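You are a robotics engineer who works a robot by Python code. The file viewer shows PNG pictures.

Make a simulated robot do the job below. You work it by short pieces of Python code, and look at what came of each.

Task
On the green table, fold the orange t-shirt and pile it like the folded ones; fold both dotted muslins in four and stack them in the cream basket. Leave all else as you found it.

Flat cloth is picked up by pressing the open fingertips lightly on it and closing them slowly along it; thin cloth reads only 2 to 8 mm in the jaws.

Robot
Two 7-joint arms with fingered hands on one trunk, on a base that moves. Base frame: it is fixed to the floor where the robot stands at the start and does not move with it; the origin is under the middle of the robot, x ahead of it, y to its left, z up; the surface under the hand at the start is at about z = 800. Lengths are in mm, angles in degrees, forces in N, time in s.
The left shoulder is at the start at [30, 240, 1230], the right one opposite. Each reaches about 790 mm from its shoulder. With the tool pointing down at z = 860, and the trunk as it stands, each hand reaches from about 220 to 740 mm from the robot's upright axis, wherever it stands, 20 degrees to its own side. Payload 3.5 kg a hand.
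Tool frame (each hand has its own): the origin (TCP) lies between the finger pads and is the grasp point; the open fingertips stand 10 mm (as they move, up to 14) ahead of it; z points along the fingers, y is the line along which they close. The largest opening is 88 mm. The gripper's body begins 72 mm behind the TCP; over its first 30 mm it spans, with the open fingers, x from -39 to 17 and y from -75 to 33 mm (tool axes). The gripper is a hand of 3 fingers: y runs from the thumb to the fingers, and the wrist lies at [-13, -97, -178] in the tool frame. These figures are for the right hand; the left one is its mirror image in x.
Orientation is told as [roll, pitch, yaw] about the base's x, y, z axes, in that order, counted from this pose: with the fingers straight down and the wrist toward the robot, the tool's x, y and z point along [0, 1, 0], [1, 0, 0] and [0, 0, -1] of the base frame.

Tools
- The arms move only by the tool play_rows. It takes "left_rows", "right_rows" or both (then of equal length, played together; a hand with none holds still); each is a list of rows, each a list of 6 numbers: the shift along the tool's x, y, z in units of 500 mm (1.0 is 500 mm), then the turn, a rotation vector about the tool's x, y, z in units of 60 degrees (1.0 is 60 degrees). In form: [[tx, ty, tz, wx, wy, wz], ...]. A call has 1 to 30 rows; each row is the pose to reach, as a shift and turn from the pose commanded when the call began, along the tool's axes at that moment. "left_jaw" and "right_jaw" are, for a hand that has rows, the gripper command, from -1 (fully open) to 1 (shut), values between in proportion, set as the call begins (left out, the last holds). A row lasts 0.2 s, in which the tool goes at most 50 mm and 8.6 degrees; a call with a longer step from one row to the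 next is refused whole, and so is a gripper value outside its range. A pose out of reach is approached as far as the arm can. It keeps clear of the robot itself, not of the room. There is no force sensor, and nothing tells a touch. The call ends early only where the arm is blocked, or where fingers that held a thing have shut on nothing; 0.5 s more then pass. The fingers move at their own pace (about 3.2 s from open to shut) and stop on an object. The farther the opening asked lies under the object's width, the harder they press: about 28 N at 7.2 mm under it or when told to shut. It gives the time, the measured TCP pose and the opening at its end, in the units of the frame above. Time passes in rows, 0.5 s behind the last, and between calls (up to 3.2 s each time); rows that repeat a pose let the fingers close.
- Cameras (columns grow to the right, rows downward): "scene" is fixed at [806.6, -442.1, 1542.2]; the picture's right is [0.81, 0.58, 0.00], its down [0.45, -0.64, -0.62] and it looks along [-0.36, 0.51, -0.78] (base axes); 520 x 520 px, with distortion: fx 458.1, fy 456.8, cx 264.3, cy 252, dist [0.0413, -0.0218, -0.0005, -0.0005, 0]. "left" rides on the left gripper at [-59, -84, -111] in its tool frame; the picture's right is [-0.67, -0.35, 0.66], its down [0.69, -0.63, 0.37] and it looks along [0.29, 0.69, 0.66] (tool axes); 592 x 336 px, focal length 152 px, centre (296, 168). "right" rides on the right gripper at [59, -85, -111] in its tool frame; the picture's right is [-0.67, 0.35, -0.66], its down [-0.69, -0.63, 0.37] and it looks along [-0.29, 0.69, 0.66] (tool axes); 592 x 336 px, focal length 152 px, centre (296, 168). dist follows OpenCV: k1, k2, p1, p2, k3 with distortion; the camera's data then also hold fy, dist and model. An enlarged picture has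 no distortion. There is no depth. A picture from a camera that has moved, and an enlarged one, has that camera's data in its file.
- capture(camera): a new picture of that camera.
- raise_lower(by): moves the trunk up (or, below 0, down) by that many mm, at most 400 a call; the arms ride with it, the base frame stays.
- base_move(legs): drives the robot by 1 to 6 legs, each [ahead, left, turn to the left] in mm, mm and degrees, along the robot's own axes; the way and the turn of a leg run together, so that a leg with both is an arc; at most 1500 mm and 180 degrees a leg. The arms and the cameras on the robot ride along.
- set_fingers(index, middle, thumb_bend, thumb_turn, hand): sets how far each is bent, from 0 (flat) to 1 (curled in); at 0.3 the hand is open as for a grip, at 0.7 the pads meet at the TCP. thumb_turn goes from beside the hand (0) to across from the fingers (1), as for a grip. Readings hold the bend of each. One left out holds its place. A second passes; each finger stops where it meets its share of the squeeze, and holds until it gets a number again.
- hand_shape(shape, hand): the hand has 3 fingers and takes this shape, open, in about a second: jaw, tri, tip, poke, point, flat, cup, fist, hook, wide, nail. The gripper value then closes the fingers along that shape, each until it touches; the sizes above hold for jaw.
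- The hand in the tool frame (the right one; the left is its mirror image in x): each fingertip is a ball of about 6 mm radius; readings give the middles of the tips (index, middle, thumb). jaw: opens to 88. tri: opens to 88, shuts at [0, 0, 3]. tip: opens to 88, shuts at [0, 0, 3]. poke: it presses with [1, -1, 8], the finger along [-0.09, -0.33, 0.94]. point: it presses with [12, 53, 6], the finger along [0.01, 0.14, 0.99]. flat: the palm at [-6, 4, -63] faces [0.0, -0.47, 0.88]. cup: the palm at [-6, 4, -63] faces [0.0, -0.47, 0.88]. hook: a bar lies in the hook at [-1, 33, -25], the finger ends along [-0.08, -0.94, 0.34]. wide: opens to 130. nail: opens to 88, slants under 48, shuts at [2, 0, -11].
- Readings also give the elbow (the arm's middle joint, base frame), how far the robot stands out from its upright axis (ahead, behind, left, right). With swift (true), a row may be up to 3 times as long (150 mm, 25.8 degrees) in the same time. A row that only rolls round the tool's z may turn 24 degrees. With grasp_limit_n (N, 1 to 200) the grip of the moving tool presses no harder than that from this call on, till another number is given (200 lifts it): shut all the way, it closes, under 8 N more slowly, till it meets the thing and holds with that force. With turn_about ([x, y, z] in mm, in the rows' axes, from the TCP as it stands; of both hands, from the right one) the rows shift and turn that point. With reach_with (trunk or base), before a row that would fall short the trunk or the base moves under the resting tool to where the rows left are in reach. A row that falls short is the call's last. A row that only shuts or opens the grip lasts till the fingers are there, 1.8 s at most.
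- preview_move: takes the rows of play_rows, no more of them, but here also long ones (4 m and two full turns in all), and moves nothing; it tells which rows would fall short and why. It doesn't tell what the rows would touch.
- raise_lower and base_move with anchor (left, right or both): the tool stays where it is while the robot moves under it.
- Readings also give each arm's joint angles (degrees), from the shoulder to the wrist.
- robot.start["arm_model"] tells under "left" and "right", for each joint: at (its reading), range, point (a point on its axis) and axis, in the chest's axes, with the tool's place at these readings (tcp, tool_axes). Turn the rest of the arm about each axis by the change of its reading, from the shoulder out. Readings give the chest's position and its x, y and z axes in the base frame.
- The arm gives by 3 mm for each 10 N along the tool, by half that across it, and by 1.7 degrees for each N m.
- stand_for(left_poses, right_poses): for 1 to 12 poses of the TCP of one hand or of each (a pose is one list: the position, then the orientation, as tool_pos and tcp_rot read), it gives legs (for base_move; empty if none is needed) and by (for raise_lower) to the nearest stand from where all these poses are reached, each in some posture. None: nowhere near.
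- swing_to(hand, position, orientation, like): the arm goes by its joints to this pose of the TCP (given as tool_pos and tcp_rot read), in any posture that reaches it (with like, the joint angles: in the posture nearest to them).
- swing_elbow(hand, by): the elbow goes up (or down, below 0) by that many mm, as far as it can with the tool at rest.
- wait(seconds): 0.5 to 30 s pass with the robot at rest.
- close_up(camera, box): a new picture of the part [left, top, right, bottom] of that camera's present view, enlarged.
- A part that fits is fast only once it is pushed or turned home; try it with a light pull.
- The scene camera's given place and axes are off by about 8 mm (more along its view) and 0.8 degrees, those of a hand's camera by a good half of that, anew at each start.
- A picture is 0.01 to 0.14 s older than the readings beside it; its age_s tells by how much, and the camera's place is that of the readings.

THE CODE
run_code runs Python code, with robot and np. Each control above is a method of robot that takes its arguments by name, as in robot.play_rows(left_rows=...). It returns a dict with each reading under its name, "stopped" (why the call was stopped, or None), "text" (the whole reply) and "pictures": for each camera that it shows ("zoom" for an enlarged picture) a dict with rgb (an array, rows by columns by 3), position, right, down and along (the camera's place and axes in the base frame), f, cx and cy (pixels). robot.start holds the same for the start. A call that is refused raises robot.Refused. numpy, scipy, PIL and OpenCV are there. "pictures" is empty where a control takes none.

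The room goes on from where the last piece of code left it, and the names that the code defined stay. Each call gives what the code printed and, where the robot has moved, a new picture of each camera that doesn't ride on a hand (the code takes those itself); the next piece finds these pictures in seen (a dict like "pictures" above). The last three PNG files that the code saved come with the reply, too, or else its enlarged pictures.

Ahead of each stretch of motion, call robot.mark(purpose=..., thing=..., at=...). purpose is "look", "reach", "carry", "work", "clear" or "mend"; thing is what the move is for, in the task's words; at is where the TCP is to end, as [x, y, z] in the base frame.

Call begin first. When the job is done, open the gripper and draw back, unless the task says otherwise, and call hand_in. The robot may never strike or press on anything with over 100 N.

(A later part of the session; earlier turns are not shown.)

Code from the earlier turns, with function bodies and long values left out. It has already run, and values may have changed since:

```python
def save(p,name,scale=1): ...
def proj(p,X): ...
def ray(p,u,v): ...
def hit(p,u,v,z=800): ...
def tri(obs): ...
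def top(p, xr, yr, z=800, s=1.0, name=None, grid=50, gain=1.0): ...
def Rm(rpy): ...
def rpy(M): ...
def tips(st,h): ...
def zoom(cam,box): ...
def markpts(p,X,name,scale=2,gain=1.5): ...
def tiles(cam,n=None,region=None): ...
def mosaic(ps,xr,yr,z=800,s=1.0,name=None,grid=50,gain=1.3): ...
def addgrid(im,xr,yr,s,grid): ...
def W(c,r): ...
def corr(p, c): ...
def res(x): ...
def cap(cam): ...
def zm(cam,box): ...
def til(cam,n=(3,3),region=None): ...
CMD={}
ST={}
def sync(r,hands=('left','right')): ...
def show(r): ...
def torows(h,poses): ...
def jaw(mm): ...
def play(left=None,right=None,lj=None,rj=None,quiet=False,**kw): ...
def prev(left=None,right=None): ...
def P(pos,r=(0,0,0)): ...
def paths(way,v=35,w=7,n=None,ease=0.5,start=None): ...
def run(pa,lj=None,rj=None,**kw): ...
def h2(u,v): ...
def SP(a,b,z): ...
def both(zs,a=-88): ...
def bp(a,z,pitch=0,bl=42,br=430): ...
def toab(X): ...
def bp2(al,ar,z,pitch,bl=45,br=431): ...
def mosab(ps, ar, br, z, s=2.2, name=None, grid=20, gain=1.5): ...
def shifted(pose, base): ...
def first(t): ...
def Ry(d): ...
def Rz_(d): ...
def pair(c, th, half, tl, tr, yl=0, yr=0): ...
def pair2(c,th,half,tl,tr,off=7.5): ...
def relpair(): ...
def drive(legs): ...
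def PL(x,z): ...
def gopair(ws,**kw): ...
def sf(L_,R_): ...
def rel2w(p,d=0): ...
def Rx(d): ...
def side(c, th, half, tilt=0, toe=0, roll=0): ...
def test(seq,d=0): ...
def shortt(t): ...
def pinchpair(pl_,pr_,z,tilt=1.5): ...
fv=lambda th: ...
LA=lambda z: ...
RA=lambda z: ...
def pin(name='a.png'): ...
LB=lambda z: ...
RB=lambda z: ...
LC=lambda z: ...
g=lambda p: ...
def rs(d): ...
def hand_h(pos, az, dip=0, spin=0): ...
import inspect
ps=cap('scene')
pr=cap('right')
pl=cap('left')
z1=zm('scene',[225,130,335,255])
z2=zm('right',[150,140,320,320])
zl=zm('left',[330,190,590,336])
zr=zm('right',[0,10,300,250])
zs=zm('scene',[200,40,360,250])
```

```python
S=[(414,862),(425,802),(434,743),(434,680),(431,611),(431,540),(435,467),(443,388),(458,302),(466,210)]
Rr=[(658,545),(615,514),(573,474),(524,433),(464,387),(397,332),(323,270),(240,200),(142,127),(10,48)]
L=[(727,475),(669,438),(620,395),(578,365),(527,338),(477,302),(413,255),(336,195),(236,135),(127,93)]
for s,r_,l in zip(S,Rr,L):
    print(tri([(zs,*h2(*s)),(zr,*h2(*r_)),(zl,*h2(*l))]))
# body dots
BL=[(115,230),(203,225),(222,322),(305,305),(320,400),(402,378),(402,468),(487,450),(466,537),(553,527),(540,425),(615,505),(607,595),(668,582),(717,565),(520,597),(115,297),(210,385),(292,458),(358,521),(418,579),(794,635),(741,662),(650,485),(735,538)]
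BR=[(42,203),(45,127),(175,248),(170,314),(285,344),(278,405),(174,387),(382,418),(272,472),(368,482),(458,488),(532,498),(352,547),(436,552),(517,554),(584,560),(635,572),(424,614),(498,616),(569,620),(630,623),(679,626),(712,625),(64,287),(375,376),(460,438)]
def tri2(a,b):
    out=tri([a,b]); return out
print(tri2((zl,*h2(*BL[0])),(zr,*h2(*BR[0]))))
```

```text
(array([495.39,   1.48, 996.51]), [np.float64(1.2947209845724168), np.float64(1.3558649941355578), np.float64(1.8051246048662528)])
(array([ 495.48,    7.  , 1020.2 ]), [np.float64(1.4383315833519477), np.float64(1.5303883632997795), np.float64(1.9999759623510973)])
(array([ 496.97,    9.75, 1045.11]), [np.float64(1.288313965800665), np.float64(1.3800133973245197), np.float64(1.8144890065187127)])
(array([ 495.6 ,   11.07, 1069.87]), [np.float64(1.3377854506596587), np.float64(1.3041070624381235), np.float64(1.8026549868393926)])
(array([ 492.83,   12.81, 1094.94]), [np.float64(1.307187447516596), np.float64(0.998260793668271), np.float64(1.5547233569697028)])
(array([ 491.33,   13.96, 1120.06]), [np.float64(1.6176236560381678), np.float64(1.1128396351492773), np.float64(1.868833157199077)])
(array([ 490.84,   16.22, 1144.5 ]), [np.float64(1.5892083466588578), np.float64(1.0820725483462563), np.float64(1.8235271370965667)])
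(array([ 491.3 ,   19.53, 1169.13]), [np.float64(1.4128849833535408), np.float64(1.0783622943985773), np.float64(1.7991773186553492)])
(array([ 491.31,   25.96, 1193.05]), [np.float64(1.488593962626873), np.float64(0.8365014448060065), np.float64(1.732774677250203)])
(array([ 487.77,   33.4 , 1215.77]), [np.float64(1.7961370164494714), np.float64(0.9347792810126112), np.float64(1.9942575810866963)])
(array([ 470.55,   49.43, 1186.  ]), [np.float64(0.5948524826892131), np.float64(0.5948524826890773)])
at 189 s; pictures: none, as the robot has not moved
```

```python
for l in BL:
    c=[]
    for r_ in BR:
        X,e=tri([(zl,*h2(*l)),(zr,*h2(*r_))])
        if e[0]<2.2 and 440<X[0]<520 and -15<X[1]<70: c.append((r_,np.round(X,0),round(float(e[0]),1)))
    print(l,c)
```

```text
(115, 230) [((42, 203), array([ 471.,   49., 1186.]), 0.6), ((170, 314), array([ 477.,   70., 1159.]), 0.6)]
(203, 225) [((45, 127), array([ 474.,   27., 1193.]), 0.1), ((175, 248), array([ 480.,   43., 1168.]), 0.7), ((285, 344), array([ 489.,   61., 1139.]), 0.7)]
(222, 322) [((42, 203), array([ 461.,   31., 1177.]), 0.6), ((170, 314), array([ 466.,   45., 1151.]), 0.6), ((278, 405), array([ 472.,   62., 1121.]), 0.3)]
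(305, 305) [((45, 127), array([ 466.,   13., 1185.]), 0.5), ((175, 248), array([ 471.,   25., 1161.]), 1.1), ((285, 344), array([ 477.,   38., 1133.]), 1.2), ((382, 418), array([ 486.,   53., 1102.]), 0.0)]
(320, 400) [((42, 203), array([ 455.,   17., 1170.]), 1.0), ((170, 314), array([ 458.,   28., 1146.]), 1.1), ((278, 405), array([ 462.,   40., 1118.]), 0.9), ((368, 482), array([ 466.,   55., 1085.]), 0.8)]
(402, 378) [((45, 127), array([ 461.,    3., 1179.]), 1.0), ((175, 248), array([ 465.,   12., 1155.]), 1.7), ((285, 344), array([ 469.,   22., 1129.]), 1.8), ((382, 418), array([ 475.,   32., 1100.]), 0.8), ((458, 488), array([ 481.,   45., 1065.]), 1.3)]
(402, 468) [((42, 203), array([ 451.,    7., 1166.]), 1.1), ((170, 314), array([ 453.,   16., 1142.]), 1.2), ((278, 405), array([ 456.,   26., 1115.]), 1.1), ((368, 482), array([ 459.,   37., 1085.]), 1.0)]
(487, 450) [((45, 127), array([ 456.,   -6., 1174.]), 0.9), ((175, 248), array([ 459.,    2., 1151.]), 1.5), ((285, 344), array([ 462.,    9., 1126.]), 1.7), ((382, 418), array([ 467.,   17., 1099.]), 0.7), ((458, 488), array([ 471.,   27., 1067.]), 1.2), ((630, 623), array([488.,  60., 955.]), 1.3)]
(466, 537) [((42, 203), array([ 447.,    0., 1162.]), 0.4), ((170, 314), array([ 448.,    7., 1139.]), 0.3), ((278, 405), array([ 450.,   15., 1113.]), 0.0), ((368, 482), array([ 452.,   24., 1085.]), 0.2), ((436, 552), array([ 453.,   35., 1054.]), 0.9), ((498, 616), array([ 454.,   47., 1017.]), 2.2)]
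(553, 527) [((45, 127), array([ 452.,  -12., 1170.]), 0.2), ((175, 248), array([ 454.,   -6., 1148.]), 0.3), ((285, 344), array([ 456.,    1., 1124.]), 0.2), ((382, 418), array([ 459.,    7., 1098.]), 0.9), ((458, 488), array([ 462.,   15., 1068.]), 0.7), ((517, 554), array([ 464.,   24., 1035.]), 0.9)]
(540, 425) [((532, 498), array([ 484.,   23., 1047.]), 0.7), ((635, 572), array([498.,  39., 981.]), 2.1), ((679, 626), array([505.,  54., 927.]), 0.6), ((460, 438), array([ 478.,   14., 1081.]), 1.1)]
(615, 505) [((532, 498), array([ 473.,    9., 1050.]), 0.9), ((584, 560), array([ 476.,   17., 1014.]), 1.2), ((679, 626), array([488.,  31., 945.]), 1.7), ((375, 376), array([ 464.,   -3., 1108.]), 1.0), ((460, 438), array([ 469.,    2., 1081.]), 0.4)]
(607, 595) [((175, 248), array([ 449.,  -11., 1146.]), 0.9), ((285, 344), array([ 451.,   -6., 1122.]), 1.2), ((517, 554), array([ 456.,   13., 1038.]), 1.1), ((569, 620), array([ 456.,   23., 1002.]), 1.4)]
(668, 582) [((382, 418), array([ 456.,   -6., 1097.]), 2.1), ((584, 560), array([ 466.,    7., 1019.]), 1.9), ((630, 623), array([467.,  16., 980.]), 1.2), ((375, 376), array([ 458.,  -10., 1107.]), 1.2)]
(717, 565) [((532, 498), array([ 467.,   -5., 1053.]), 1.2), ((635, 572), array([475.,   2., 999.]), 1.1), ((679, 626), array([478.,  10., 959.]), 1.2), ((460, 438), array([ 463.,  -10., 1082.]), 1.4)]
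(520, 597) [((42, 203), array([ 443.,   -5., 1159.]), 0.3), ((170, 314), array([ 444.,    1., 1137.]), 0.5), ((278, 405), array([ 445.,    8., 1112.]), 0.8), ((368, 482), array([ 447.,   15., 1085.]), 1.2), ((436, 552), array([ 447.,   24., 1055.]), 0.3), ((498, 616), array([ 447.,   34., 1022.]), 0.8)]
(115, 297) [((64, 287), array([ 461.,   59., 1168.]), 0.5)]
(210, 385) [((174, 387), array([ 455.,   55., 1135.]), 0.5), ((64, 287), array([ 453.,   40., 1161.]), 0.2)]
(292, 458) [((174, 387), array([ 449.,   38., 1131.]), 0.5), ((272, 472), array([ 450.,   52., 1102.]), 0.5), ((352, 547), array([ 452.,   67., 1069.]), 1.1), ((64, 287), array([ 447.,   26., 1156.]), 0.2)]
(358, 521) [((174, 387), array([ 444.,   27., 1128.]), 0.1), ((272, 472), array([ 445.,   38., 1101.]), 0.1), ((352, 547), array([ 445.,   50., 1070.]), 0.6), ((424, 614), array([ 446.,   65., 1034.]), 1.1), ((64, 287), array([ 443.,   17., 1152.]), 0.1)]
(418, 579) [((272, 472), array([ 440.,   27., 1100.]), 0.3), ((352, 547), array([ 440.,   37., 1071.]), 0.1)]
(794, 635) [((532, 498), array([ 461.,  -15., 1054.]), 0.6), ((635, 572), array([ 467.,   -9., 1005.]), 1.5), ((679, 626), array([468.,  -4., 969.]), 0.5)]
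(741, 662) [((382, 418), array([ 450.,  -14., 1096.]), 0.8), ((458, 488), array([ 451.,  -10., 1070.]), 1.1), ((630, 623), array([458.,   2., 989.]), 0.7)]
(650, 485) [((635, 572), array([487.,  15., 992.]), 1.5), ((712, 625), array([499.,  27., 927.]), 1.2)]
(735, 538) [((712, 625), array([489.,   9., 941.]), 0.8)]
at 189 s; pictures: none, as the robot has not moved
```

```python
ER=np.array([(0,76),(45,103),(110,150),(180,208),(275,288),(340,328),(400,378),(470,428),(550,487),(605,538),(640,560),(667,582)],float)
ES=np.array([(385,872),(388,800),(397,740),(398,640),(396,540),(405,440),(422,260),(440,160),(480,70)],float)
def dens(E,n=12):
    return np.concatenate([np.linspace(a,b,n,endpoint=False) for a,b in zip(E[:-1],E[1:])]+[E[-1:]])
for r_ in ER:
    best=min(((tri([(zr,*h2(*r_)),(zs,*h2(*s))])) for s in dens(ES)),key=lambda t:t[1][0])
    print(r_,np.round(best[0]),round(float(best[1][0]),1), 'in left:',np.round(np.array(proj(zl,best[0]))*2))
for k in ST:
    if 'right' in k: print(k,ST[k])
for az in (10,20,30,40,50):
  for dip in (10,25,40):
    pa=paths({'right':[hand_h((460,-25,1080),az,dip),hand_h((500,5,1080),az,dip),hand_h((500,0,1000),az,dip)]},v=60,w=12)
    t=prev(**pa)
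    print(az,dip,(t['text'] if isinstance(t,dict) else str(t))[:150].replace('\n',' '))
```

```text
[ 0. 76.] [ 478.   31. 1207.] 0.1 in left: [[142. 161.]]
[ 45. 103.] [ 479.   29. 1200.] 0.7 in left: [[175. 177.]]
[110. 150.] [ 479.   27. 1188.] 0.8 in left: [[226. 208.]]
[180. 208.] [ 479.   24. 1170.] 0.1 in left: [[288. 252.]]
[275. 288.] [ 478.   21. 1144.] 0.3 in left: [[369. 313.]]
[340. 328.] [ 479.   18. 1128.] 0.5 in left: [[426. 340.]]
[400. 378.] [ 479.   16. 1107.] 0.4 in left: [[477. 377.]]
[470. 428.] [ 482.   13. 1082.] 0.3 in left: [[538. 409.]]
[550. 487.] [ 484.   10. 1048.] 0.4 in left: [[610. 450.]]
[605. 538.] [ 482.    8. 1017.] 0.4 in left: [[661. 498.]]
[640. 560.] [483.   4. 999.] 0.5 in left: [[702. 518.]]
[667. 582.] [483.   3. 983.] 0.9 in left: [[728. 537.]]
right_tool_pos [470.0, -94.0, 999.6]
right_tcp_rot [74.8, 0.1, -13.9]
right_opening 22.1
right_shape jaw
right_bend [0.6, 0.61, 0.6, 1.0]
right_fingertips [[5.5, 17.0, 2.6], [-9.3, 15.5, 2.0], [-0.2, -17.5, 2.7]]
right_joint angles [11.3, 36.9, -19.1, 112.9, 57.4, -30.7, 77.5]
right_elbow [85.0, -379.0, 989.0]
right joints allow a turn about the tool's z of [130.0, -360.0]
10 10 right hand would fall short: row 11, 12, 13, 14 (row 11: the arm would meet the robot's body; short by 14.0 mm and 0.0 degrees; another posture of the
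10 25 every row is in reach right fingertips at the last pose, as now bent (base frame): [[508.0, -14.0, 1003.0], [502.0, -14.0, 991.0], [500.0, 19.0, 999.0
10 40 every row is in reach right fingertips at the last pose, as now bent (base frame): [[508.0, -14.0, 1002.0], [499.0, -15.0, 991.0], [499.0, 19.0, 998.0
20 10 every row is in reach right fingertips at the last pose, as now bent (base frame): [[509.0, -13.0, 1004.0], [507.0, -13.0, 991.0], [497.0, 18.0, 999.0
20 25 every row is in reach right fingertips at the last pose, as now bent (base frame): [[510.0, -13.0, 1003.0], [504.0, -14.0, 991.0], [497.0, 18.0, 999.0
20 40 every row is in reach right fingertips at the last pose, as now bent (base frame): [[511.0, -13.0, 1002.0], [502.0, -15.0, 991.0], [496.0, 18.0, 998.0
30 10 every row is in reach right fingertips at the last pose, as now bent (base frame): [[512.0, -11.0, 1004.0], [509.0, -12.0, 991.0], [494.0, 18.0, 999.0
30 25 every row is in reach right fingertips at the last pose, as now bent (base frame): [[513.0, -11.0, 1003.0], [507.0, -13.0, 991.0], [494.0, 18.0, 999.0
30 40 every row is in reach right fingertips at the last pose, as now bent (base frame): [[513.0, -11.0, 1002.0], [505.0, -14.0, 991.0], [493.0, 17.0, 998.0
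40 10 every row is in reach right fingertips at the last pose, as now bent (base frame): [[514.0, -9.0, 1004.0], [511.0, -10.0, 991.0], [491.0, 16.0, 999.0]
40 25 every row is in reach right fingertips at the last pose, as now bent (base frame): [[514.0, -8.0, 1003.0], [509.0, -12.0, 991.0], [491.0, 16.0, 999.0]
40 40 every row is in reach right fingertips at the last pose, as now bent (base frame): [[515.0, -8.0, 1002.0], [507.0, -13.0, 991.0], [491.0, 16.0, 998.0]
50 10 every row is in reach right fingertips at the last pose, as now bent (base frame): [[515.0, -7.0, 1004.0], [513.0, -8.0, 991.0], [489.0, 15.0, 999.0]]
50 25 every row is in reach right fingertips at the last pose, as now bent (base frame): [[516.0, -6.0, 1003.0], [511.0, -10.0, 991.0], [489.0, 14.0, 999.0]
50 40 every row is in reach right fingertips at the last pose, as now bent (base frame): [[516.0, -5.0, 1002.0], [510.0, -12.0, 991.0], [488.0, 14.0, 998.0]
at 189 s; pictures: scene
```

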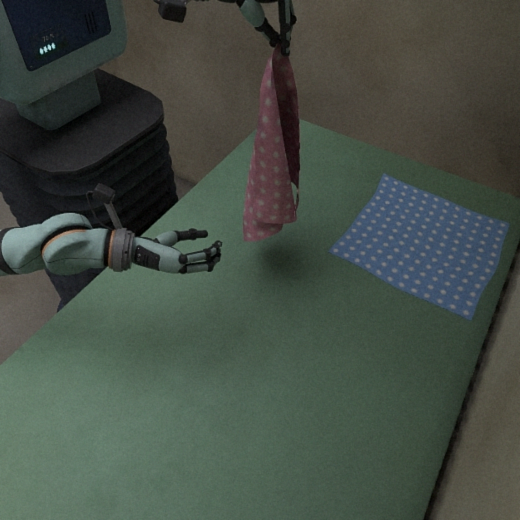

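```python
def by_thumb(t,az,dip,op=22):
    p,R=hand_h((0,0,0),az,dip)
    return (np.array(t,float)-R@np.array([0,-(op/2+6.3),2.7]),R)
w=[by_thumb((445,-35,1055),42,15),by_thumb((460,17,1090),18,15)]
print(w[-1][0])
pa=paths({'right':w},v=35,w=7)
print(prev(**pa)['text'][:80] if isinstance(prev(**pa),dict) else prev(**pa)[:80])
robot.mark(purpose='mend',thing='pink dotted muslin',at=[504,-5,998])
r=run(pa)
print(tips(ST,'right'))
a=zm('right',[170,100,380,280]); save(a,'a.png',2)
b=zm('left',[330,190,590,336]); save(b,'b.png',2)
```

```text
[ 462.87   -0.26 1090.7 ]
every row is in reach
right fingertips at the last pose, as now bent (base frame
t 192.9 stopped: None base [-18.3, 29.8, 0.6]
  left [479.7, 72.9, 1245.3] [-0.2, -21.9, 45.0] open 0.0 err [-0.3  2.9  0.3]
  right [462.6, 2.0, 1091.2] [74.8, -0.1, -71.9] open 22.1 err [-0.27  2.26  0.5 ]
[[ 471.63  -12.92 1095.86]
 [ 466.94  -12.91 1081.73]
 [ 459.59   19.43 1090.27]]
at 193 s; pictures: scene, a.png, b.png
```

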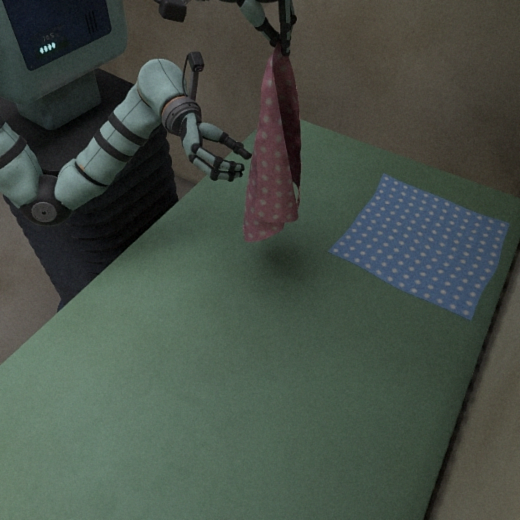

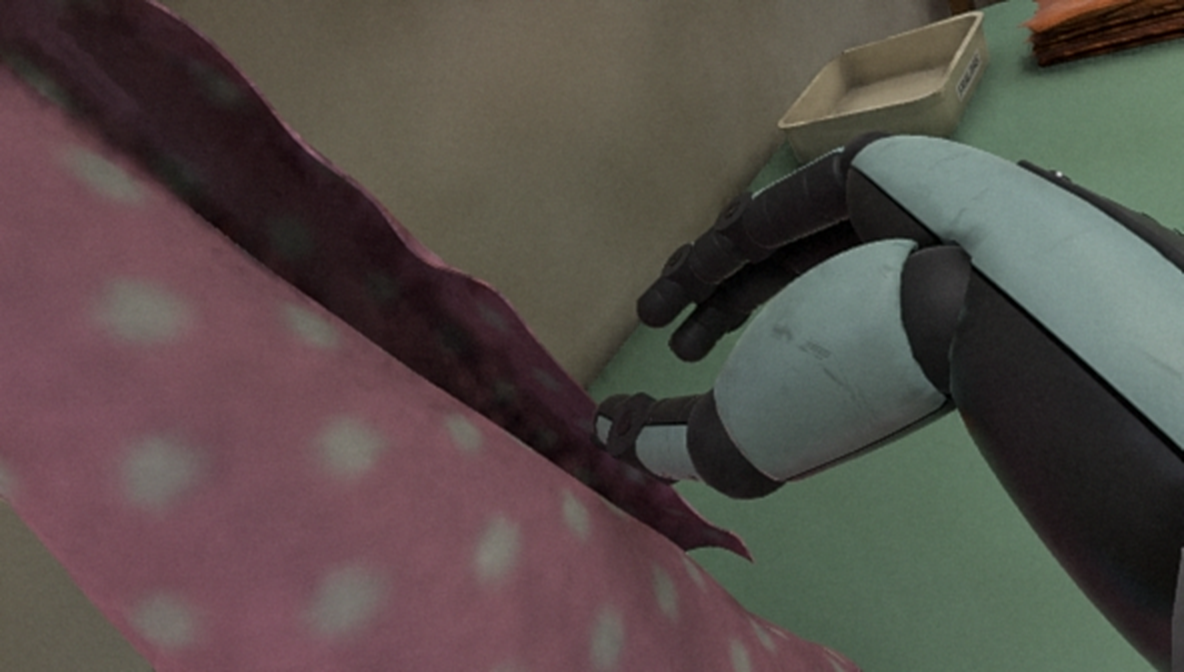

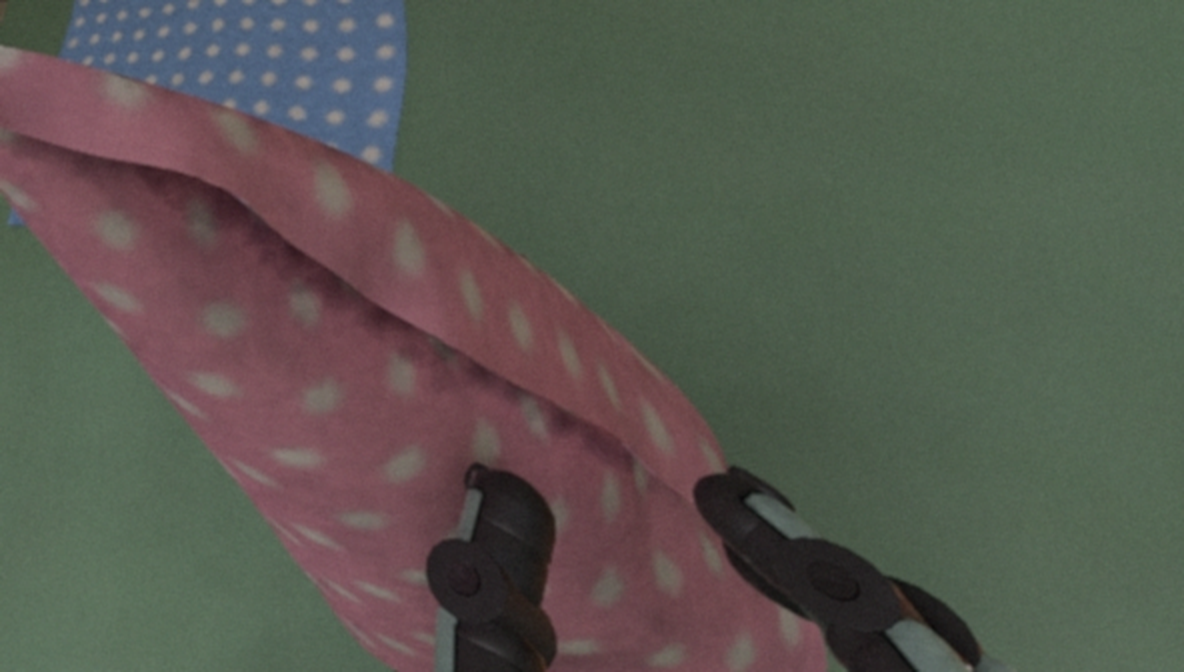

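```python
EA=np.array([(170,0),(230,65),(290,135),(370,200),(430,262),(490,290),(540,345),(597,402),(680,495),(735,535),(751,560)],float)
EB=np.array([(0,130),(100,155),(190,174),(235,195),(300,250),(380,303),(450,347),(530,395),(620,440),(690,495),(740,535)],float)
for e in EA:
    best=min(((tri([(a,*h2(*e)),(b,*h2(*s))])) for s in dens(EB)),key=lambda t:t[1][0])
    print(e,np.round(best[0]),round(float(best[1][0]),1))
for X in tips(ST,'right'): print(np.array(proj(a,X))*2,np.array(proj(b,X))*2)
print(CMD['right'][0], ST['right_tool_pos'])
```

```text
[170.   0.] [ 478.   27. 1206.] 0.3
[230.  65.] [ 480.   27. 1194.] 0.1
[290. 135.] [ 482.   27. 1180.] 0.2
[370. 200.] [ 480.   24. 1162.] 0.1
[430. 262.] [ 481.   23. 1145.] 0.3
[490. 290.] [ 480.   17. 1131.] 0.0
[540. 345.] [ 481.   16. 1111.] 0.2
[597. 402.] [ 483.   13. 1085.] 0.3
[680. 495.] [ 488.   11. 1032.] 0.3
[735. 535.] [ 486.    5. 1001.] 0.1
[751. 560.] [487.   6. 984.] 0.2
[[660.53 310.91]] [[714.95 506.6 ]]
[[695.64 348.59]] [[739.74 557.52]]
[[624.12 428.12]] [[490.52 498.72]]
[ 462.87   -0.26 1090.7 ] [462.6, 2.0, 1091.2]
at 193 s; pictures: none, as the robot has not moved
```

```python
w=[by_thumb((482,21,1090),18,15),by_thumb((499,23,1080),18,15),by_thumb((503,18,1040),18,15),by_thumb((504,13,1000),18,15)]
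pa=paths({'right':w},v=12,w=7)
print(len(pa['right']))
r=run(pa)
print(tips(ST,'right'))
a=zm('right',[170,100,380,280]); save(a,'a.png',2)
b=zm('left',[380,220,590,336]); save(b,'b.png',2)
c=zm('scene',[205,130,335,255]); save(c,'c.png',2)
```

```text
13
t 196.7 stopped: None base [-18.3, 29.8, 0.6]
  left [479.9, 73.1, 1245.2] [-0.2, -21.9, 45.0] open 0.0 err [-0.1  3.1  0.2]
  right [507.2, -2.6, 1000.6] [74.8, -0.1, -71.8] open 22.1 err [ 0.33  1.66 -0.1 ]
[[ 516.26  -17.51 1005.26]
 [ 511.56  -17.5   991.13]
 [ 504.16   14.82  999.67]]
at 197 s; pictures: scene, a.png, b.png, c.png
```

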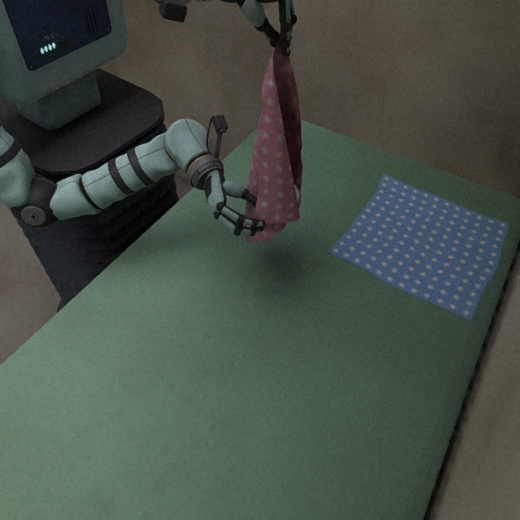

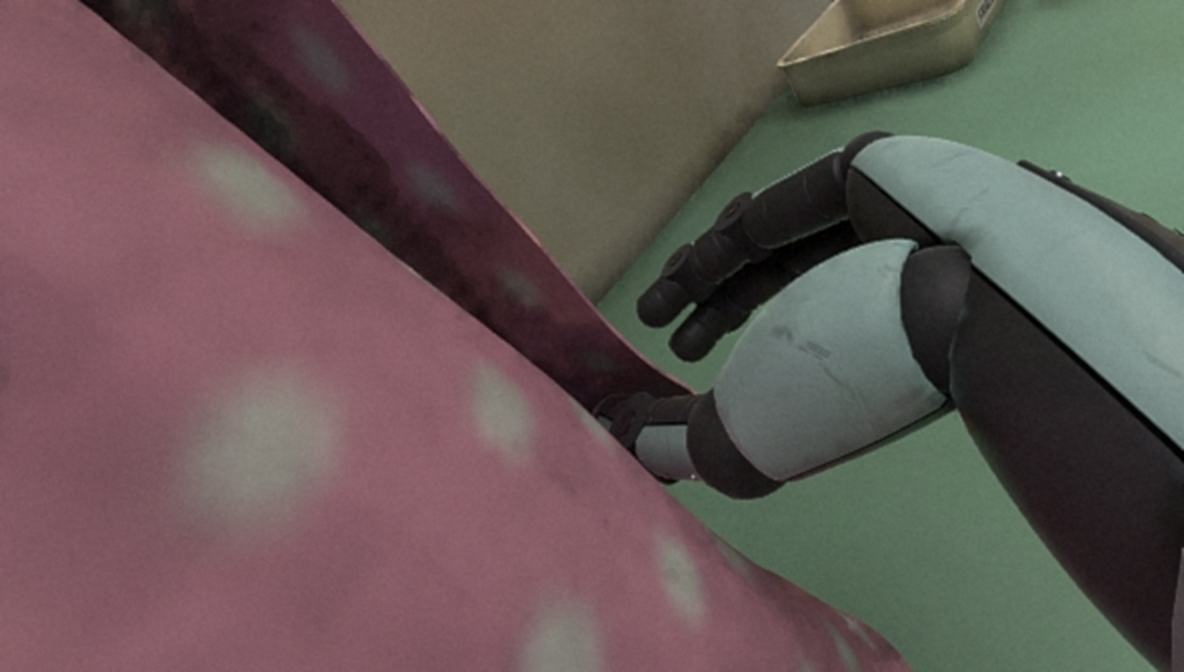

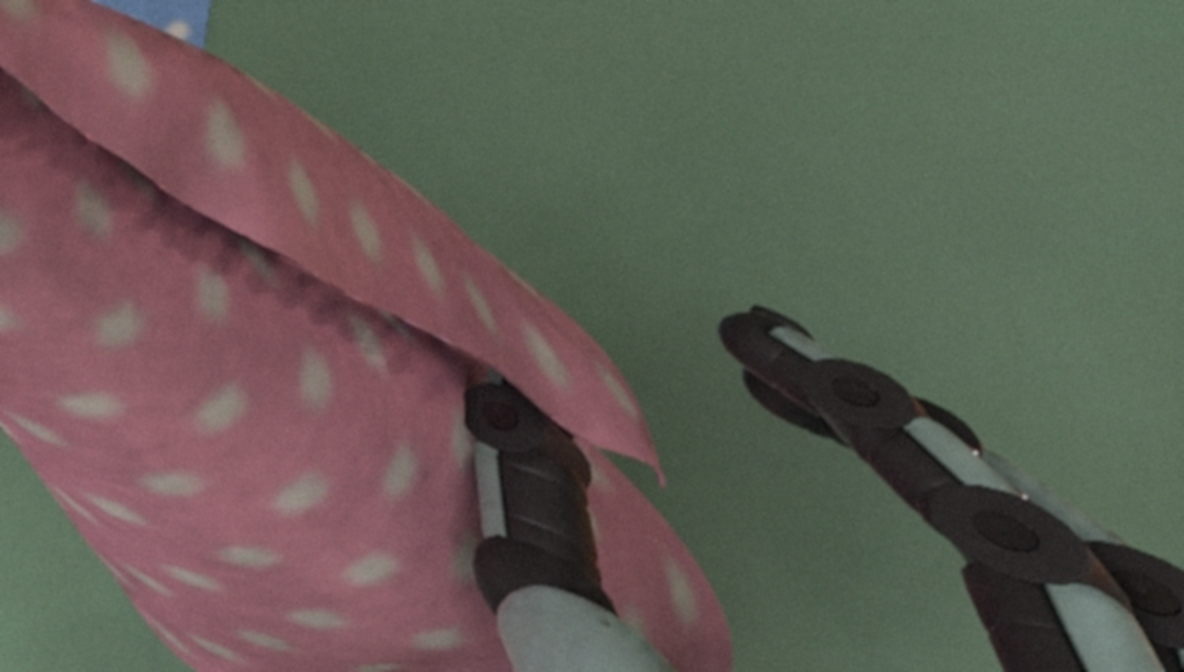

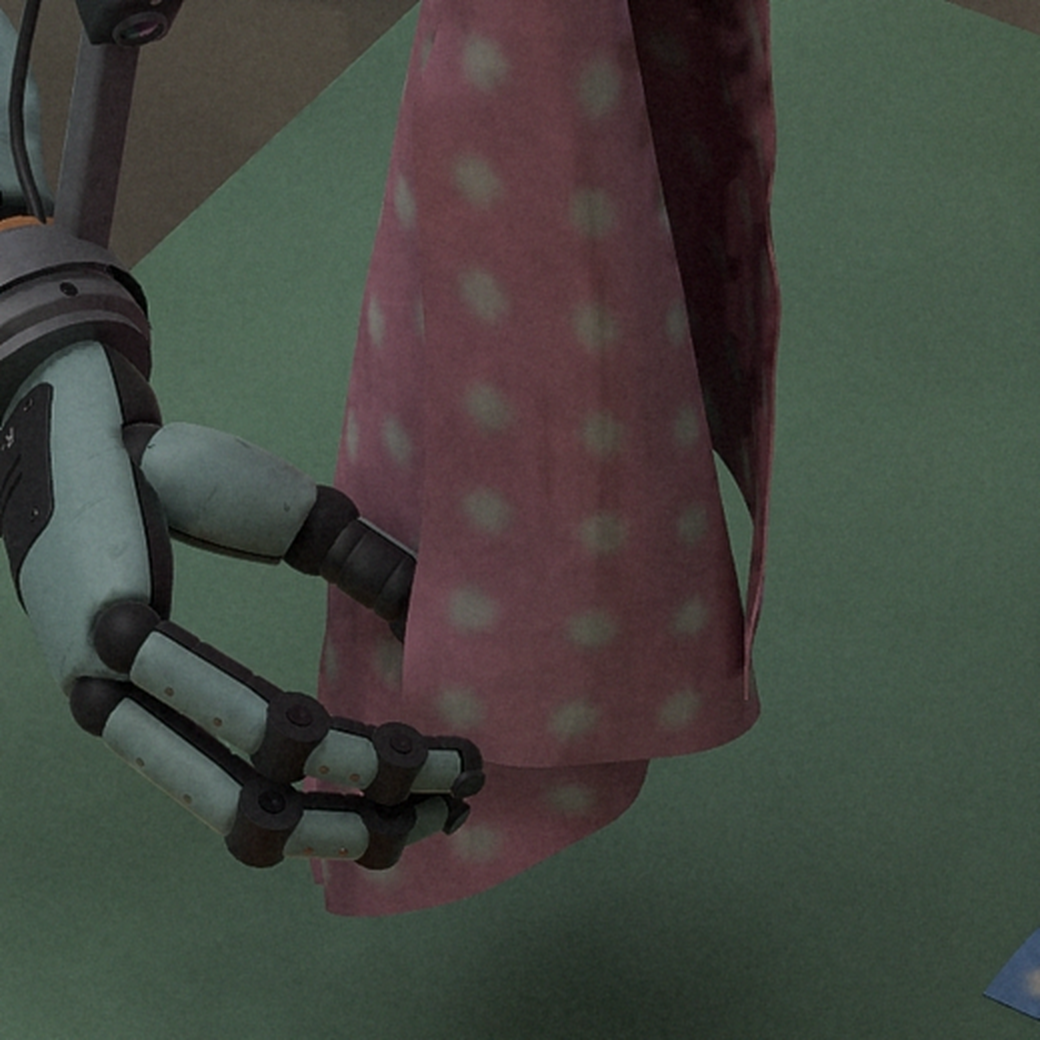

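```python
def intool(X,h='right'):
    p=np.array(ST[h+'_tool_pos']); R=Rm(ST[h+'_tcp_rot']) 
    return R.T@(np.array(X)-p)
print(Rm((0,0,0)))
for bb,cc in [((663,486),(402,725)),((617,388),(460,708)),((545,353),(472,609))]:
    X,e=tri([(b,*h2(*bb)),(c,*h2(*cc))]); print(np.round(X),np.round(e,1),np.round(intool(X)))
```

```text
[[ 0.  1.  0.]
 [ 1.  0.  0.]
 [ 0.  0. -1.]]
[490.  -2. 987.] [1.7 1.7] [-17.  -6. -12.]
[504.   1. 998.] [1.3 1.3] [-3. -4. -1.]
[ 502.    7. 1021.] [1.5 1.5] [ 19. -10.  -7.]
at 197 s; pictures: none, as the robot has not moved
```

```python
p,R=CMD['right']
q=(p+R@np.array([0,-3,4.]),R)
pa={'right':[(p+R@np.array([0,-1.5,2.5]),R)]+[q]*6}
r=run(pa,rj=1.0)
print(ST['right_fingertips'],ST['right_opening'],ST['left_fingertips'])
a=zm('right',[220,130,340,250]); save(a,'a.png',2)
b=zm('left',[420,240,590,336]); save(b,'b.png',2)
c=zm('scene',[225,175,305,255]); save(c,'c.png',2)
```

```text
t 198.6 stopped: None base [-18.3, 29.8, 0.6]
  left [479.9, 73.1, 1245.2] [-0.2, -21.9, 45.0] open 0.0 err [-0.1  3.1  0.2]
  right [509.2, 1.0, 1000.0] [74.8, -0.1, -71.8] open 0.0 err [-0.41  1.21  0.34]
[[5.8, 1.9, 3.9], [-10.8, -0.4, 3.1], [-1.4, -3.7, 3.1]] 0.0 [[-5.9, 3.1, 3.7], [10.6, -2.0, 2.2], [2.1, 0.1, 2.9]]
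at 199 s; pictures: scene, a.png, b.png, c.png
```

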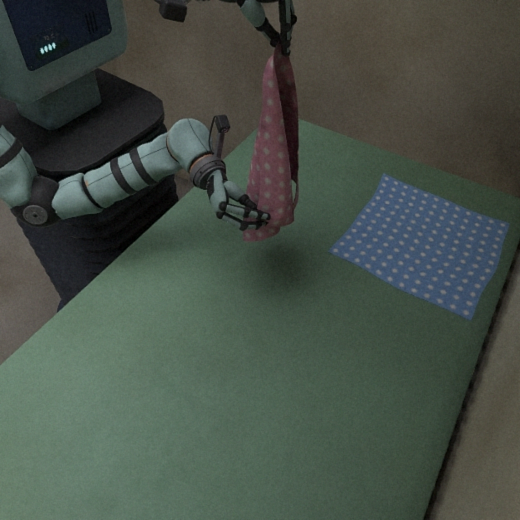

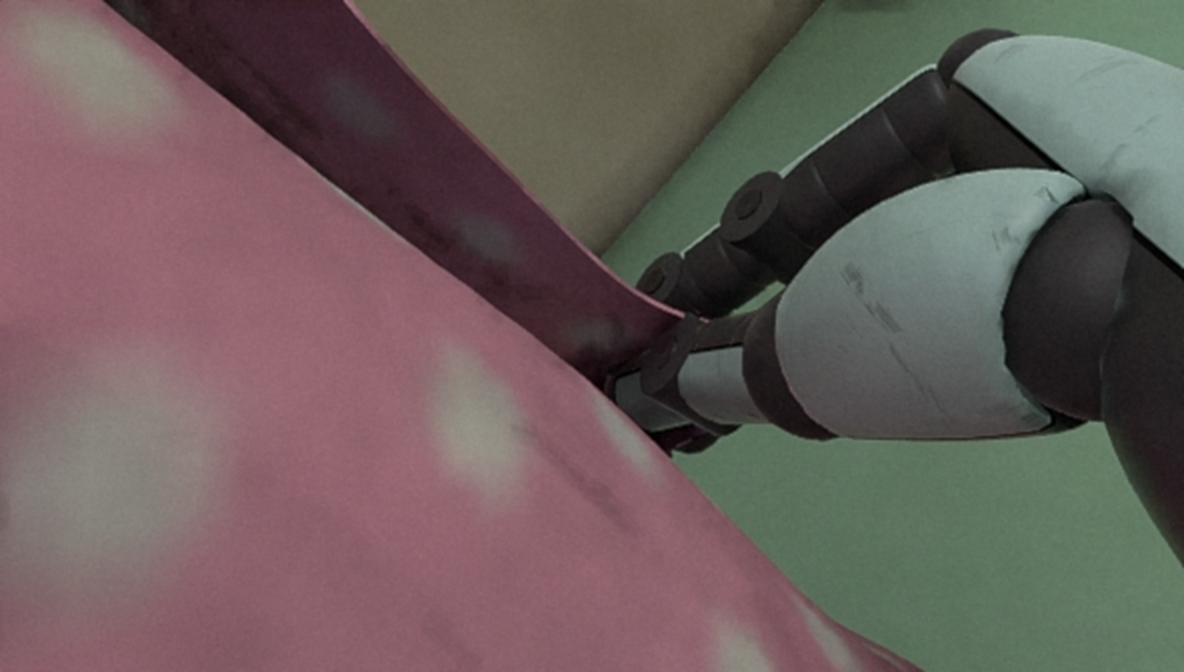

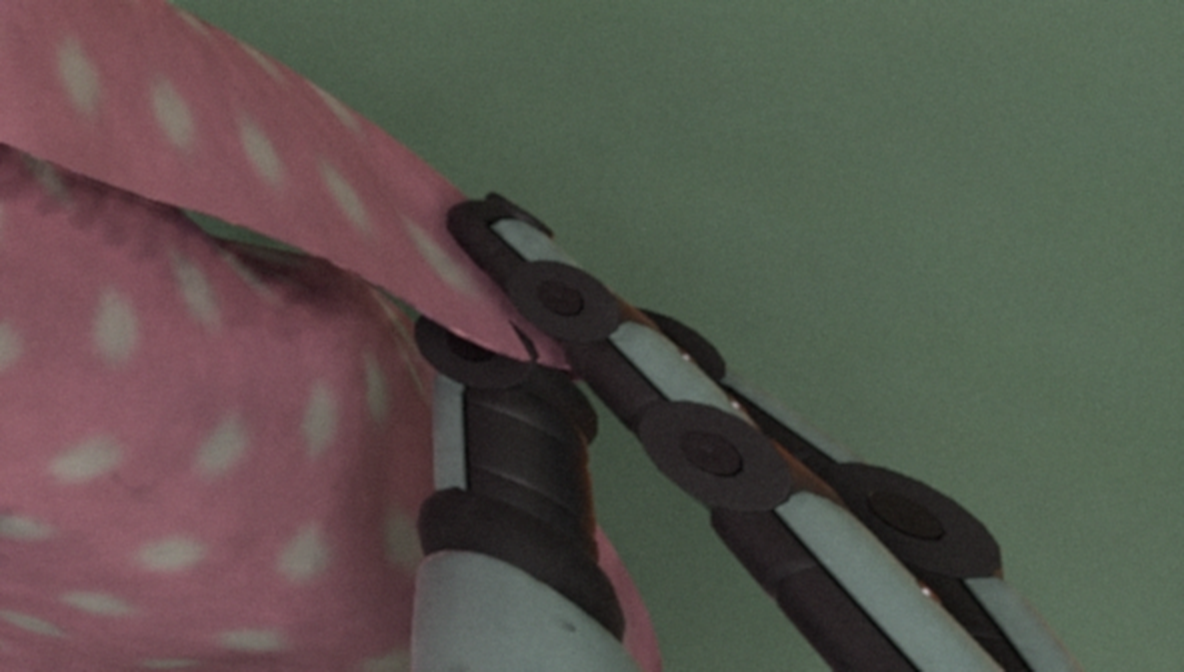

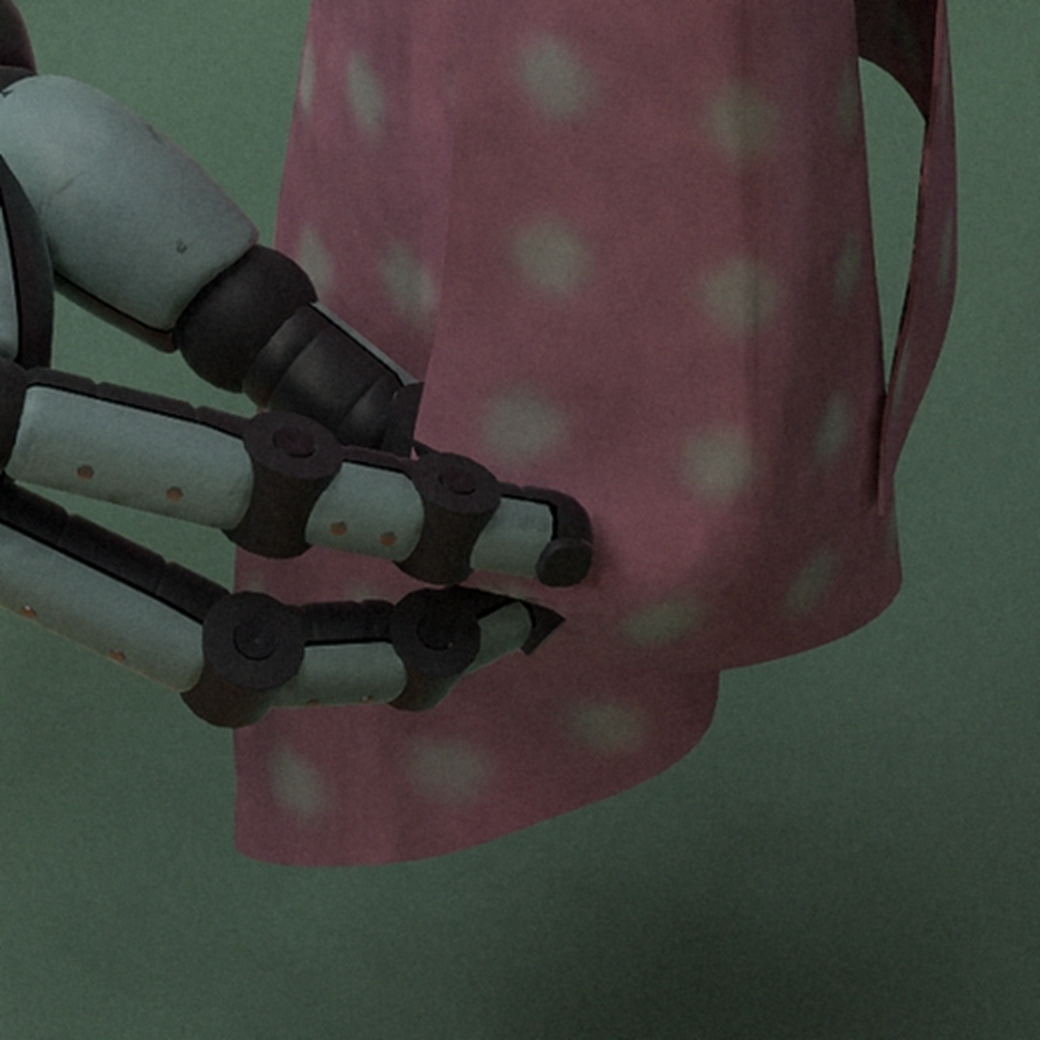

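```python
s=side((500,-50,1000),30,130,25,0,0); print(type(s)); 
print(s)
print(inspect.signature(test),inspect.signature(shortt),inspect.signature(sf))
import dis
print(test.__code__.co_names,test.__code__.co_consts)
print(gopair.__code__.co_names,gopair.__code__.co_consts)
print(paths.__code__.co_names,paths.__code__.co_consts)
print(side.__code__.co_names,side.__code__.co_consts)
```

```text
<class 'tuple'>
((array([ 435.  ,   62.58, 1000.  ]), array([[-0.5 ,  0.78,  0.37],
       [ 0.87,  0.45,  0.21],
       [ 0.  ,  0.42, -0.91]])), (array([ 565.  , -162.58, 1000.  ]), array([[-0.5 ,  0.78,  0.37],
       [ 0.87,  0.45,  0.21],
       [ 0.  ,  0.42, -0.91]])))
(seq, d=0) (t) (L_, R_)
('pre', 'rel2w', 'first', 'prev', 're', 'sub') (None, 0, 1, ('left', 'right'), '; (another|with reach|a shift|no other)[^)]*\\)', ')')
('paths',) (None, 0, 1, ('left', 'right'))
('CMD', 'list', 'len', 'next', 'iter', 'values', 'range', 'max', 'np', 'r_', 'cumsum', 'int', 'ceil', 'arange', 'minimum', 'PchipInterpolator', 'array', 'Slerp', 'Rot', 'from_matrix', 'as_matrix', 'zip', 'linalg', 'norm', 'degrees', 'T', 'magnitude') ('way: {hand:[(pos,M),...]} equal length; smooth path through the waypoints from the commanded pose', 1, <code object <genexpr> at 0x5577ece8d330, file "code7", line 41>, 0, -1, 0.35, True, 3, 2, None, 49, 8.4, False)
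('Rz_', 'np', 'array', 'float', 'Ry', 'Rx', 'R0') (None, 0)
at 199 s; pictures: none, as the robot has not moved
```

```python
R0=Rm((0,0,0))
def hp(pos,th,tilt=0,roll=0):
    return (np.array(pos,float),Rz_(th)@Ry(-tilt)@Rx(roll)@R0)
print(np.round(hp((0,0,0),30,25,0)[1],2)); print(np.round(hp((0,0,0),0,0,-20)[1],2))
def two(c0,th,s,z,half,tilt,rl=-15,rr=-8):
    u=np.array([np.cos(np.radians(th)),np.sin(np.radians(th)),0]); n=np.array([-u[1],u[0],0])
    c=np.array([c0[0],c0[1],0.])+s*u+[0,0,z]
    return (hp(c+half*n,th,tilt,rl),hp(c-half*n,th,tilt,rr))
def pv(seq):
    pa={'left':[s[0] for s in seq],'right':[s[1] for s in seq]}
    t=prev(**pa); t=t['text'] if isinstance(t,dict) else t
    return t[:330].replace('\n',' ') if not t.startswith('every row') else 'OK'
for th,c0 in [(30,(420,-110)),(30,(400,-130)),(0,(420,-50)),(-30,(420,0)),(20,(420,-90))]:
    seq=[two(c0,th,-10,1120,131,20),two(c0,th,0,1085,131,20),two(c0,th,205,905,131,15),two(c0,th,100,880,131,25),two(c0,th,15,820,131,28)]
    u=np.array([np.cos(np.radians(th)),np.sin(np.radians(th))]); cc=np.array(c0)+75*u
    print(th,c0,pv(seq))
    for th2 in (th-90,th+90):
        if abs(th2)<=90:
            print('    second',th2,pv(seq+[side((*cc,900),th2,55,0,8,8),side((*cc,808),th2,55,0,8,8)]))
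```

```text
[[-0.5   0.78  0.37]
 [ 0.87  0.45  0.21]
 [ 0.    0.42 -0.91]]
[[ 0.    1.    0.  ]
 [ 0.94  0.   -0.34]
 [-0.34  0.   -0.94]]
30 (420, -110) left hand would fall short: row 1, 2, 3, 4, 5 (row 1: the arm would meet the robot's body; short by 56.0 mm and 7.0 degrees; another posture of the arm reaches the last pose; with reach_with the robot looks for a place from which the rows are in reach) left fingertips at the last pose, as now bent (base frame): [[374.0, 8.0, 819
    second -60 left hand would fall short: row 1, 2, 3, 4, 5, 6, 7 (row 1: the arm would meet the robot's body; short by 56.0 mm and 7.0 degrees; the last pose is in reach with the trunk moved by -100.0 mm; with reach_with the robot looks for a place from which the rows are in reach) right hand would fall short: row 6 (row 6: the arm would mee
30 (400, -130) left hand would fall short: row 1, 2, 3, 4, 5 (row 1: the arm would meet the robot's body; short by 70.0 mm and 8.0 degrees; the last pose is in reach with the trunk moved by 50.0 mm; with reach_with the robot looks for a place from which the rows are in reach) left fingertips at the last pose, as now bent (base frame): [[354.0,
    second -60 left hand would fall short: row 1, 2, 3, 4, 5, 6, 7 (row 1: the arm would meet the robot's body; short by 70.0 mm and 8.0 degrees; the last pose is in reach with the trunk moved by -100.0 mm; with reach_with the robot looks for a place from which the rows are in reach) right hand would fall short: row 6 (row 6: the arm would mee
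0 (420, -50) OK
    second -90 left hand would fall short: row 6, 7 (row 6: the arm is stretched; short by 25.0 mm and 13.0 degrees; the last pose is in reach with the trunk moved by -200.0 mm; with reach_with the robot looks for a place from which the rows are in reach) right hand would fall short: row 6 (row 6: the arm would meet the robot's body; short by 
    second 90 left hand would fall short: row 6, 7 (row 6: the arm would meet the robot's body; short by 40.0 mm and 23.0 degrees; the last pose is in reach with the trunk moved by -100.0 mm; with reach_with the robot looks for a place from which the rows are in reach) right hand would fall short: row 6, 7 (row 6: the arm is stretched; short 
-30 (420, 0) left hand would fall short: row 3 (row 3: joint 3 at its end (1 is at the shoulder); short by 7.0 mm and 0.0 degrees; another posture of the arm reaches the last pose; with reach_with the robot looks for a place from which the rows are in reach) right hand would fall short: row 1, 2 (row 1: the arm would meet the robot's body; s
    second 60 left hand would fall short: row 3 (row 3: joint 3 at its end (1 is at the shoulder); short by 7.0 mm and 0.0 degrees; the last pose is in reach with the trunk moved by -150.0 mm; with reach_with the robot looks for a place from which the rows are in reach) right hand would fall short: row 1, 2 (row 1: the arm would meet the robo
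20 (420, -90) left hand would fall short: row 1, 2, 3, 4, 5 (row 1: the arm would meet the robot's body; short by 47.0 mm and 9.0 degrees; another posture of the arm reaches the last pose; with reach_with the robot looks for a place from which the rows are in reach) left fingertips at the last pose, as now bent (base frame): [[395.0, 34.0, 81
    second -70 left hand would fall short: row 1, 2, 3, 4, 5, 6, 7 (row 1: the arm would meet the robot's body; short by 47.0 mm and 9.0 degrees; the last pose is in reach with the trunk moved by -150.0 mm; with reach_with the robot looks for a place from which the rows are in reach) right hand would fall short: row 6 (row 6: the arm would mee
at 199 s; pictures: scene
```

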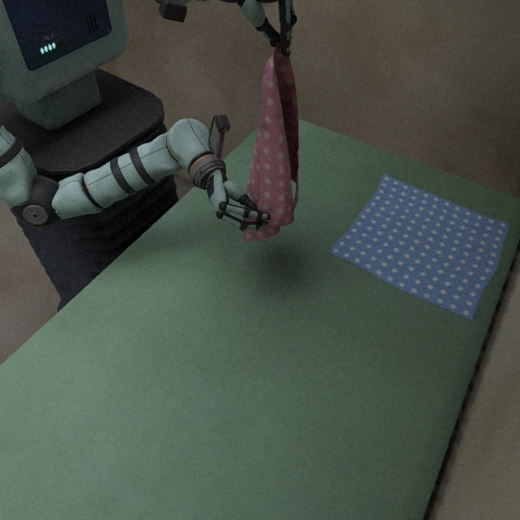

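```python
import re
def pv(seq,full=False):
    pa={'left':[s[0] for s in seq],'right':[s[1] for s in seq]}
    t=prev(**pa); t=t['text'] if isinstance(t,dict) else t
    if t.startswith('every row'): return 'OK'
    t=t.replace('\n',' ')
    if full: return t
    return ' | '.join(m[0][0].upper()+' '+m[1]+' '+m[2][:28]+' '+m[3] for m in re.findall(r'(left|right) hand would fall short: row ([\d, ]+) \(row \d+: ([^;]*); short by ([\d.]+)',t))
base=[two((440,-50),0,0,1100,131,20),two((440,-50),0,0,900,131,10)]
for th2 in (-90,-75,-60):
  for x in (400,440,480,520):
    out=[]
    for y in (-40,-100,-160):
        seq=base+[side((x,y,880),th2/2,70,0,4,4),side((x,y,860),th2,55,0,8,8),side((x,y,808),th2,55,0,8,8),side((x,y,990),th2,55,0,8,8)]
        out.append(f'{y}: '+pv(seq))
    print(th2,x,out)
```

```text
-90 400 ['-40: R 4, 5, 6 the arm would meet the robot 15.0', '-100: L 5 the arm is stretched 44.0 | R 4, 6 the arm would meet the robot 12.0', '-160: L 4, 5, 6 the arm is stretched 12.0 | R 6 the arm would meet the robot 84.0']
-90 440 ['-40: L 5, 6 the arm is stretched 53.0 | R 4, 5, 6 the arm would meet the robot 26.0', '-100: L 4, 5, 6 the arm is stretched 13.0 | R 6 the arm would meet the robot 124.0', '-160: L 4, 5, 6 the arm is stretched 26.0 | R 6 the arm would meet the robot 78.0']
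-90 480 ['-40: L 4, 5, 6 the arm is stretched 18.0 | R 4, 5, 6 the arm would meet the robot 22.0', '-100: L 4, 5, 6 the arm is stretched 28.0 | R 4, 6 the arm would meet the robot 8.0', '-160: L 4, 5, 6 the arm is stretched 42.0 | R 6 the arm would meet the robot 81.0']
-90 520 ['-40: L 4, 5, 6 the arm is stretched 35.0 | R 4, 6 the arm would meet the robot 4.0', '-100: L 4, 5, 6 joint 3 at its end (1 is at  45.0 | R 6 the arm would meet the robot 87.0', '-160: L 3, 4, 5, 6 joint 3 at its end (1 is at  10.0 | R 4, 5, 6 the arm would meet the other 10.0']
-75 400 ['-40: R 4, 6 the arm would meet the robot 6.0', '-100: R 6 the arm would meet the robot 64.0', '-160: L 5 the arm would meet the robot 36.0 | R 6 the arm would meet the robot 30.0']
-75 440 ['-40: R 4, 6 the arm would meet the robot 6.0', '-100: L 5 the arm is stretched 44.0 | R 6 the arm would meet the robot 61.0', '-160: L 4, 5, 6 the arm is stretched 11.0 | R 6 the arm would meet the robot 20.0']
-75 480 ['-40: L 4, 5, 6 the arm is stretched 4.0 | R 6 the arm would meet the robot 65.0', '-100: L 4, 5, 6 joint 3 at its end (1 is at  14.0 | R 6 the arm would meet the robot 30.0', '-160: L 4, 5, 6 the arm is stretched 27.0']
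-75 520 ['-40: L 4, 5, 6 the arm is stretched 20.0 | R 6 the arm would meet the robot 24.0', '-100: L 4, 5, 6 the arm is stretched 30.0', '-160: L 4, 5, 6 the arm is stretched 45.0']
-60 400 ['-40: R 6 the arm would meet the robot 55.0', '-100: R 6 the arm would meet the robot 21.0', '-160: OK']
-60 440 ['-40: R 6 the arm would meet the robot 43.0', '-100: R 6 the arm would meet the robot 9.0', '-160: L 5 the arm is stretched 27.0']
-60 480 ['-40: OK', '-100: L 5 joint 3 at its end (1 is at  44.0', '-160: L 4, 5, 6 the arm is stretched 12.0']
-60 520 ['-40: L 4, 5, 6 joint 3 at its end (1 is at  6.0', '-100: L 4, 5, 6 the arm is stretched 15.0', '-160: L 4, 5, 6 the arm is stretched 30.0']
at 199 s; pictures: scene
```

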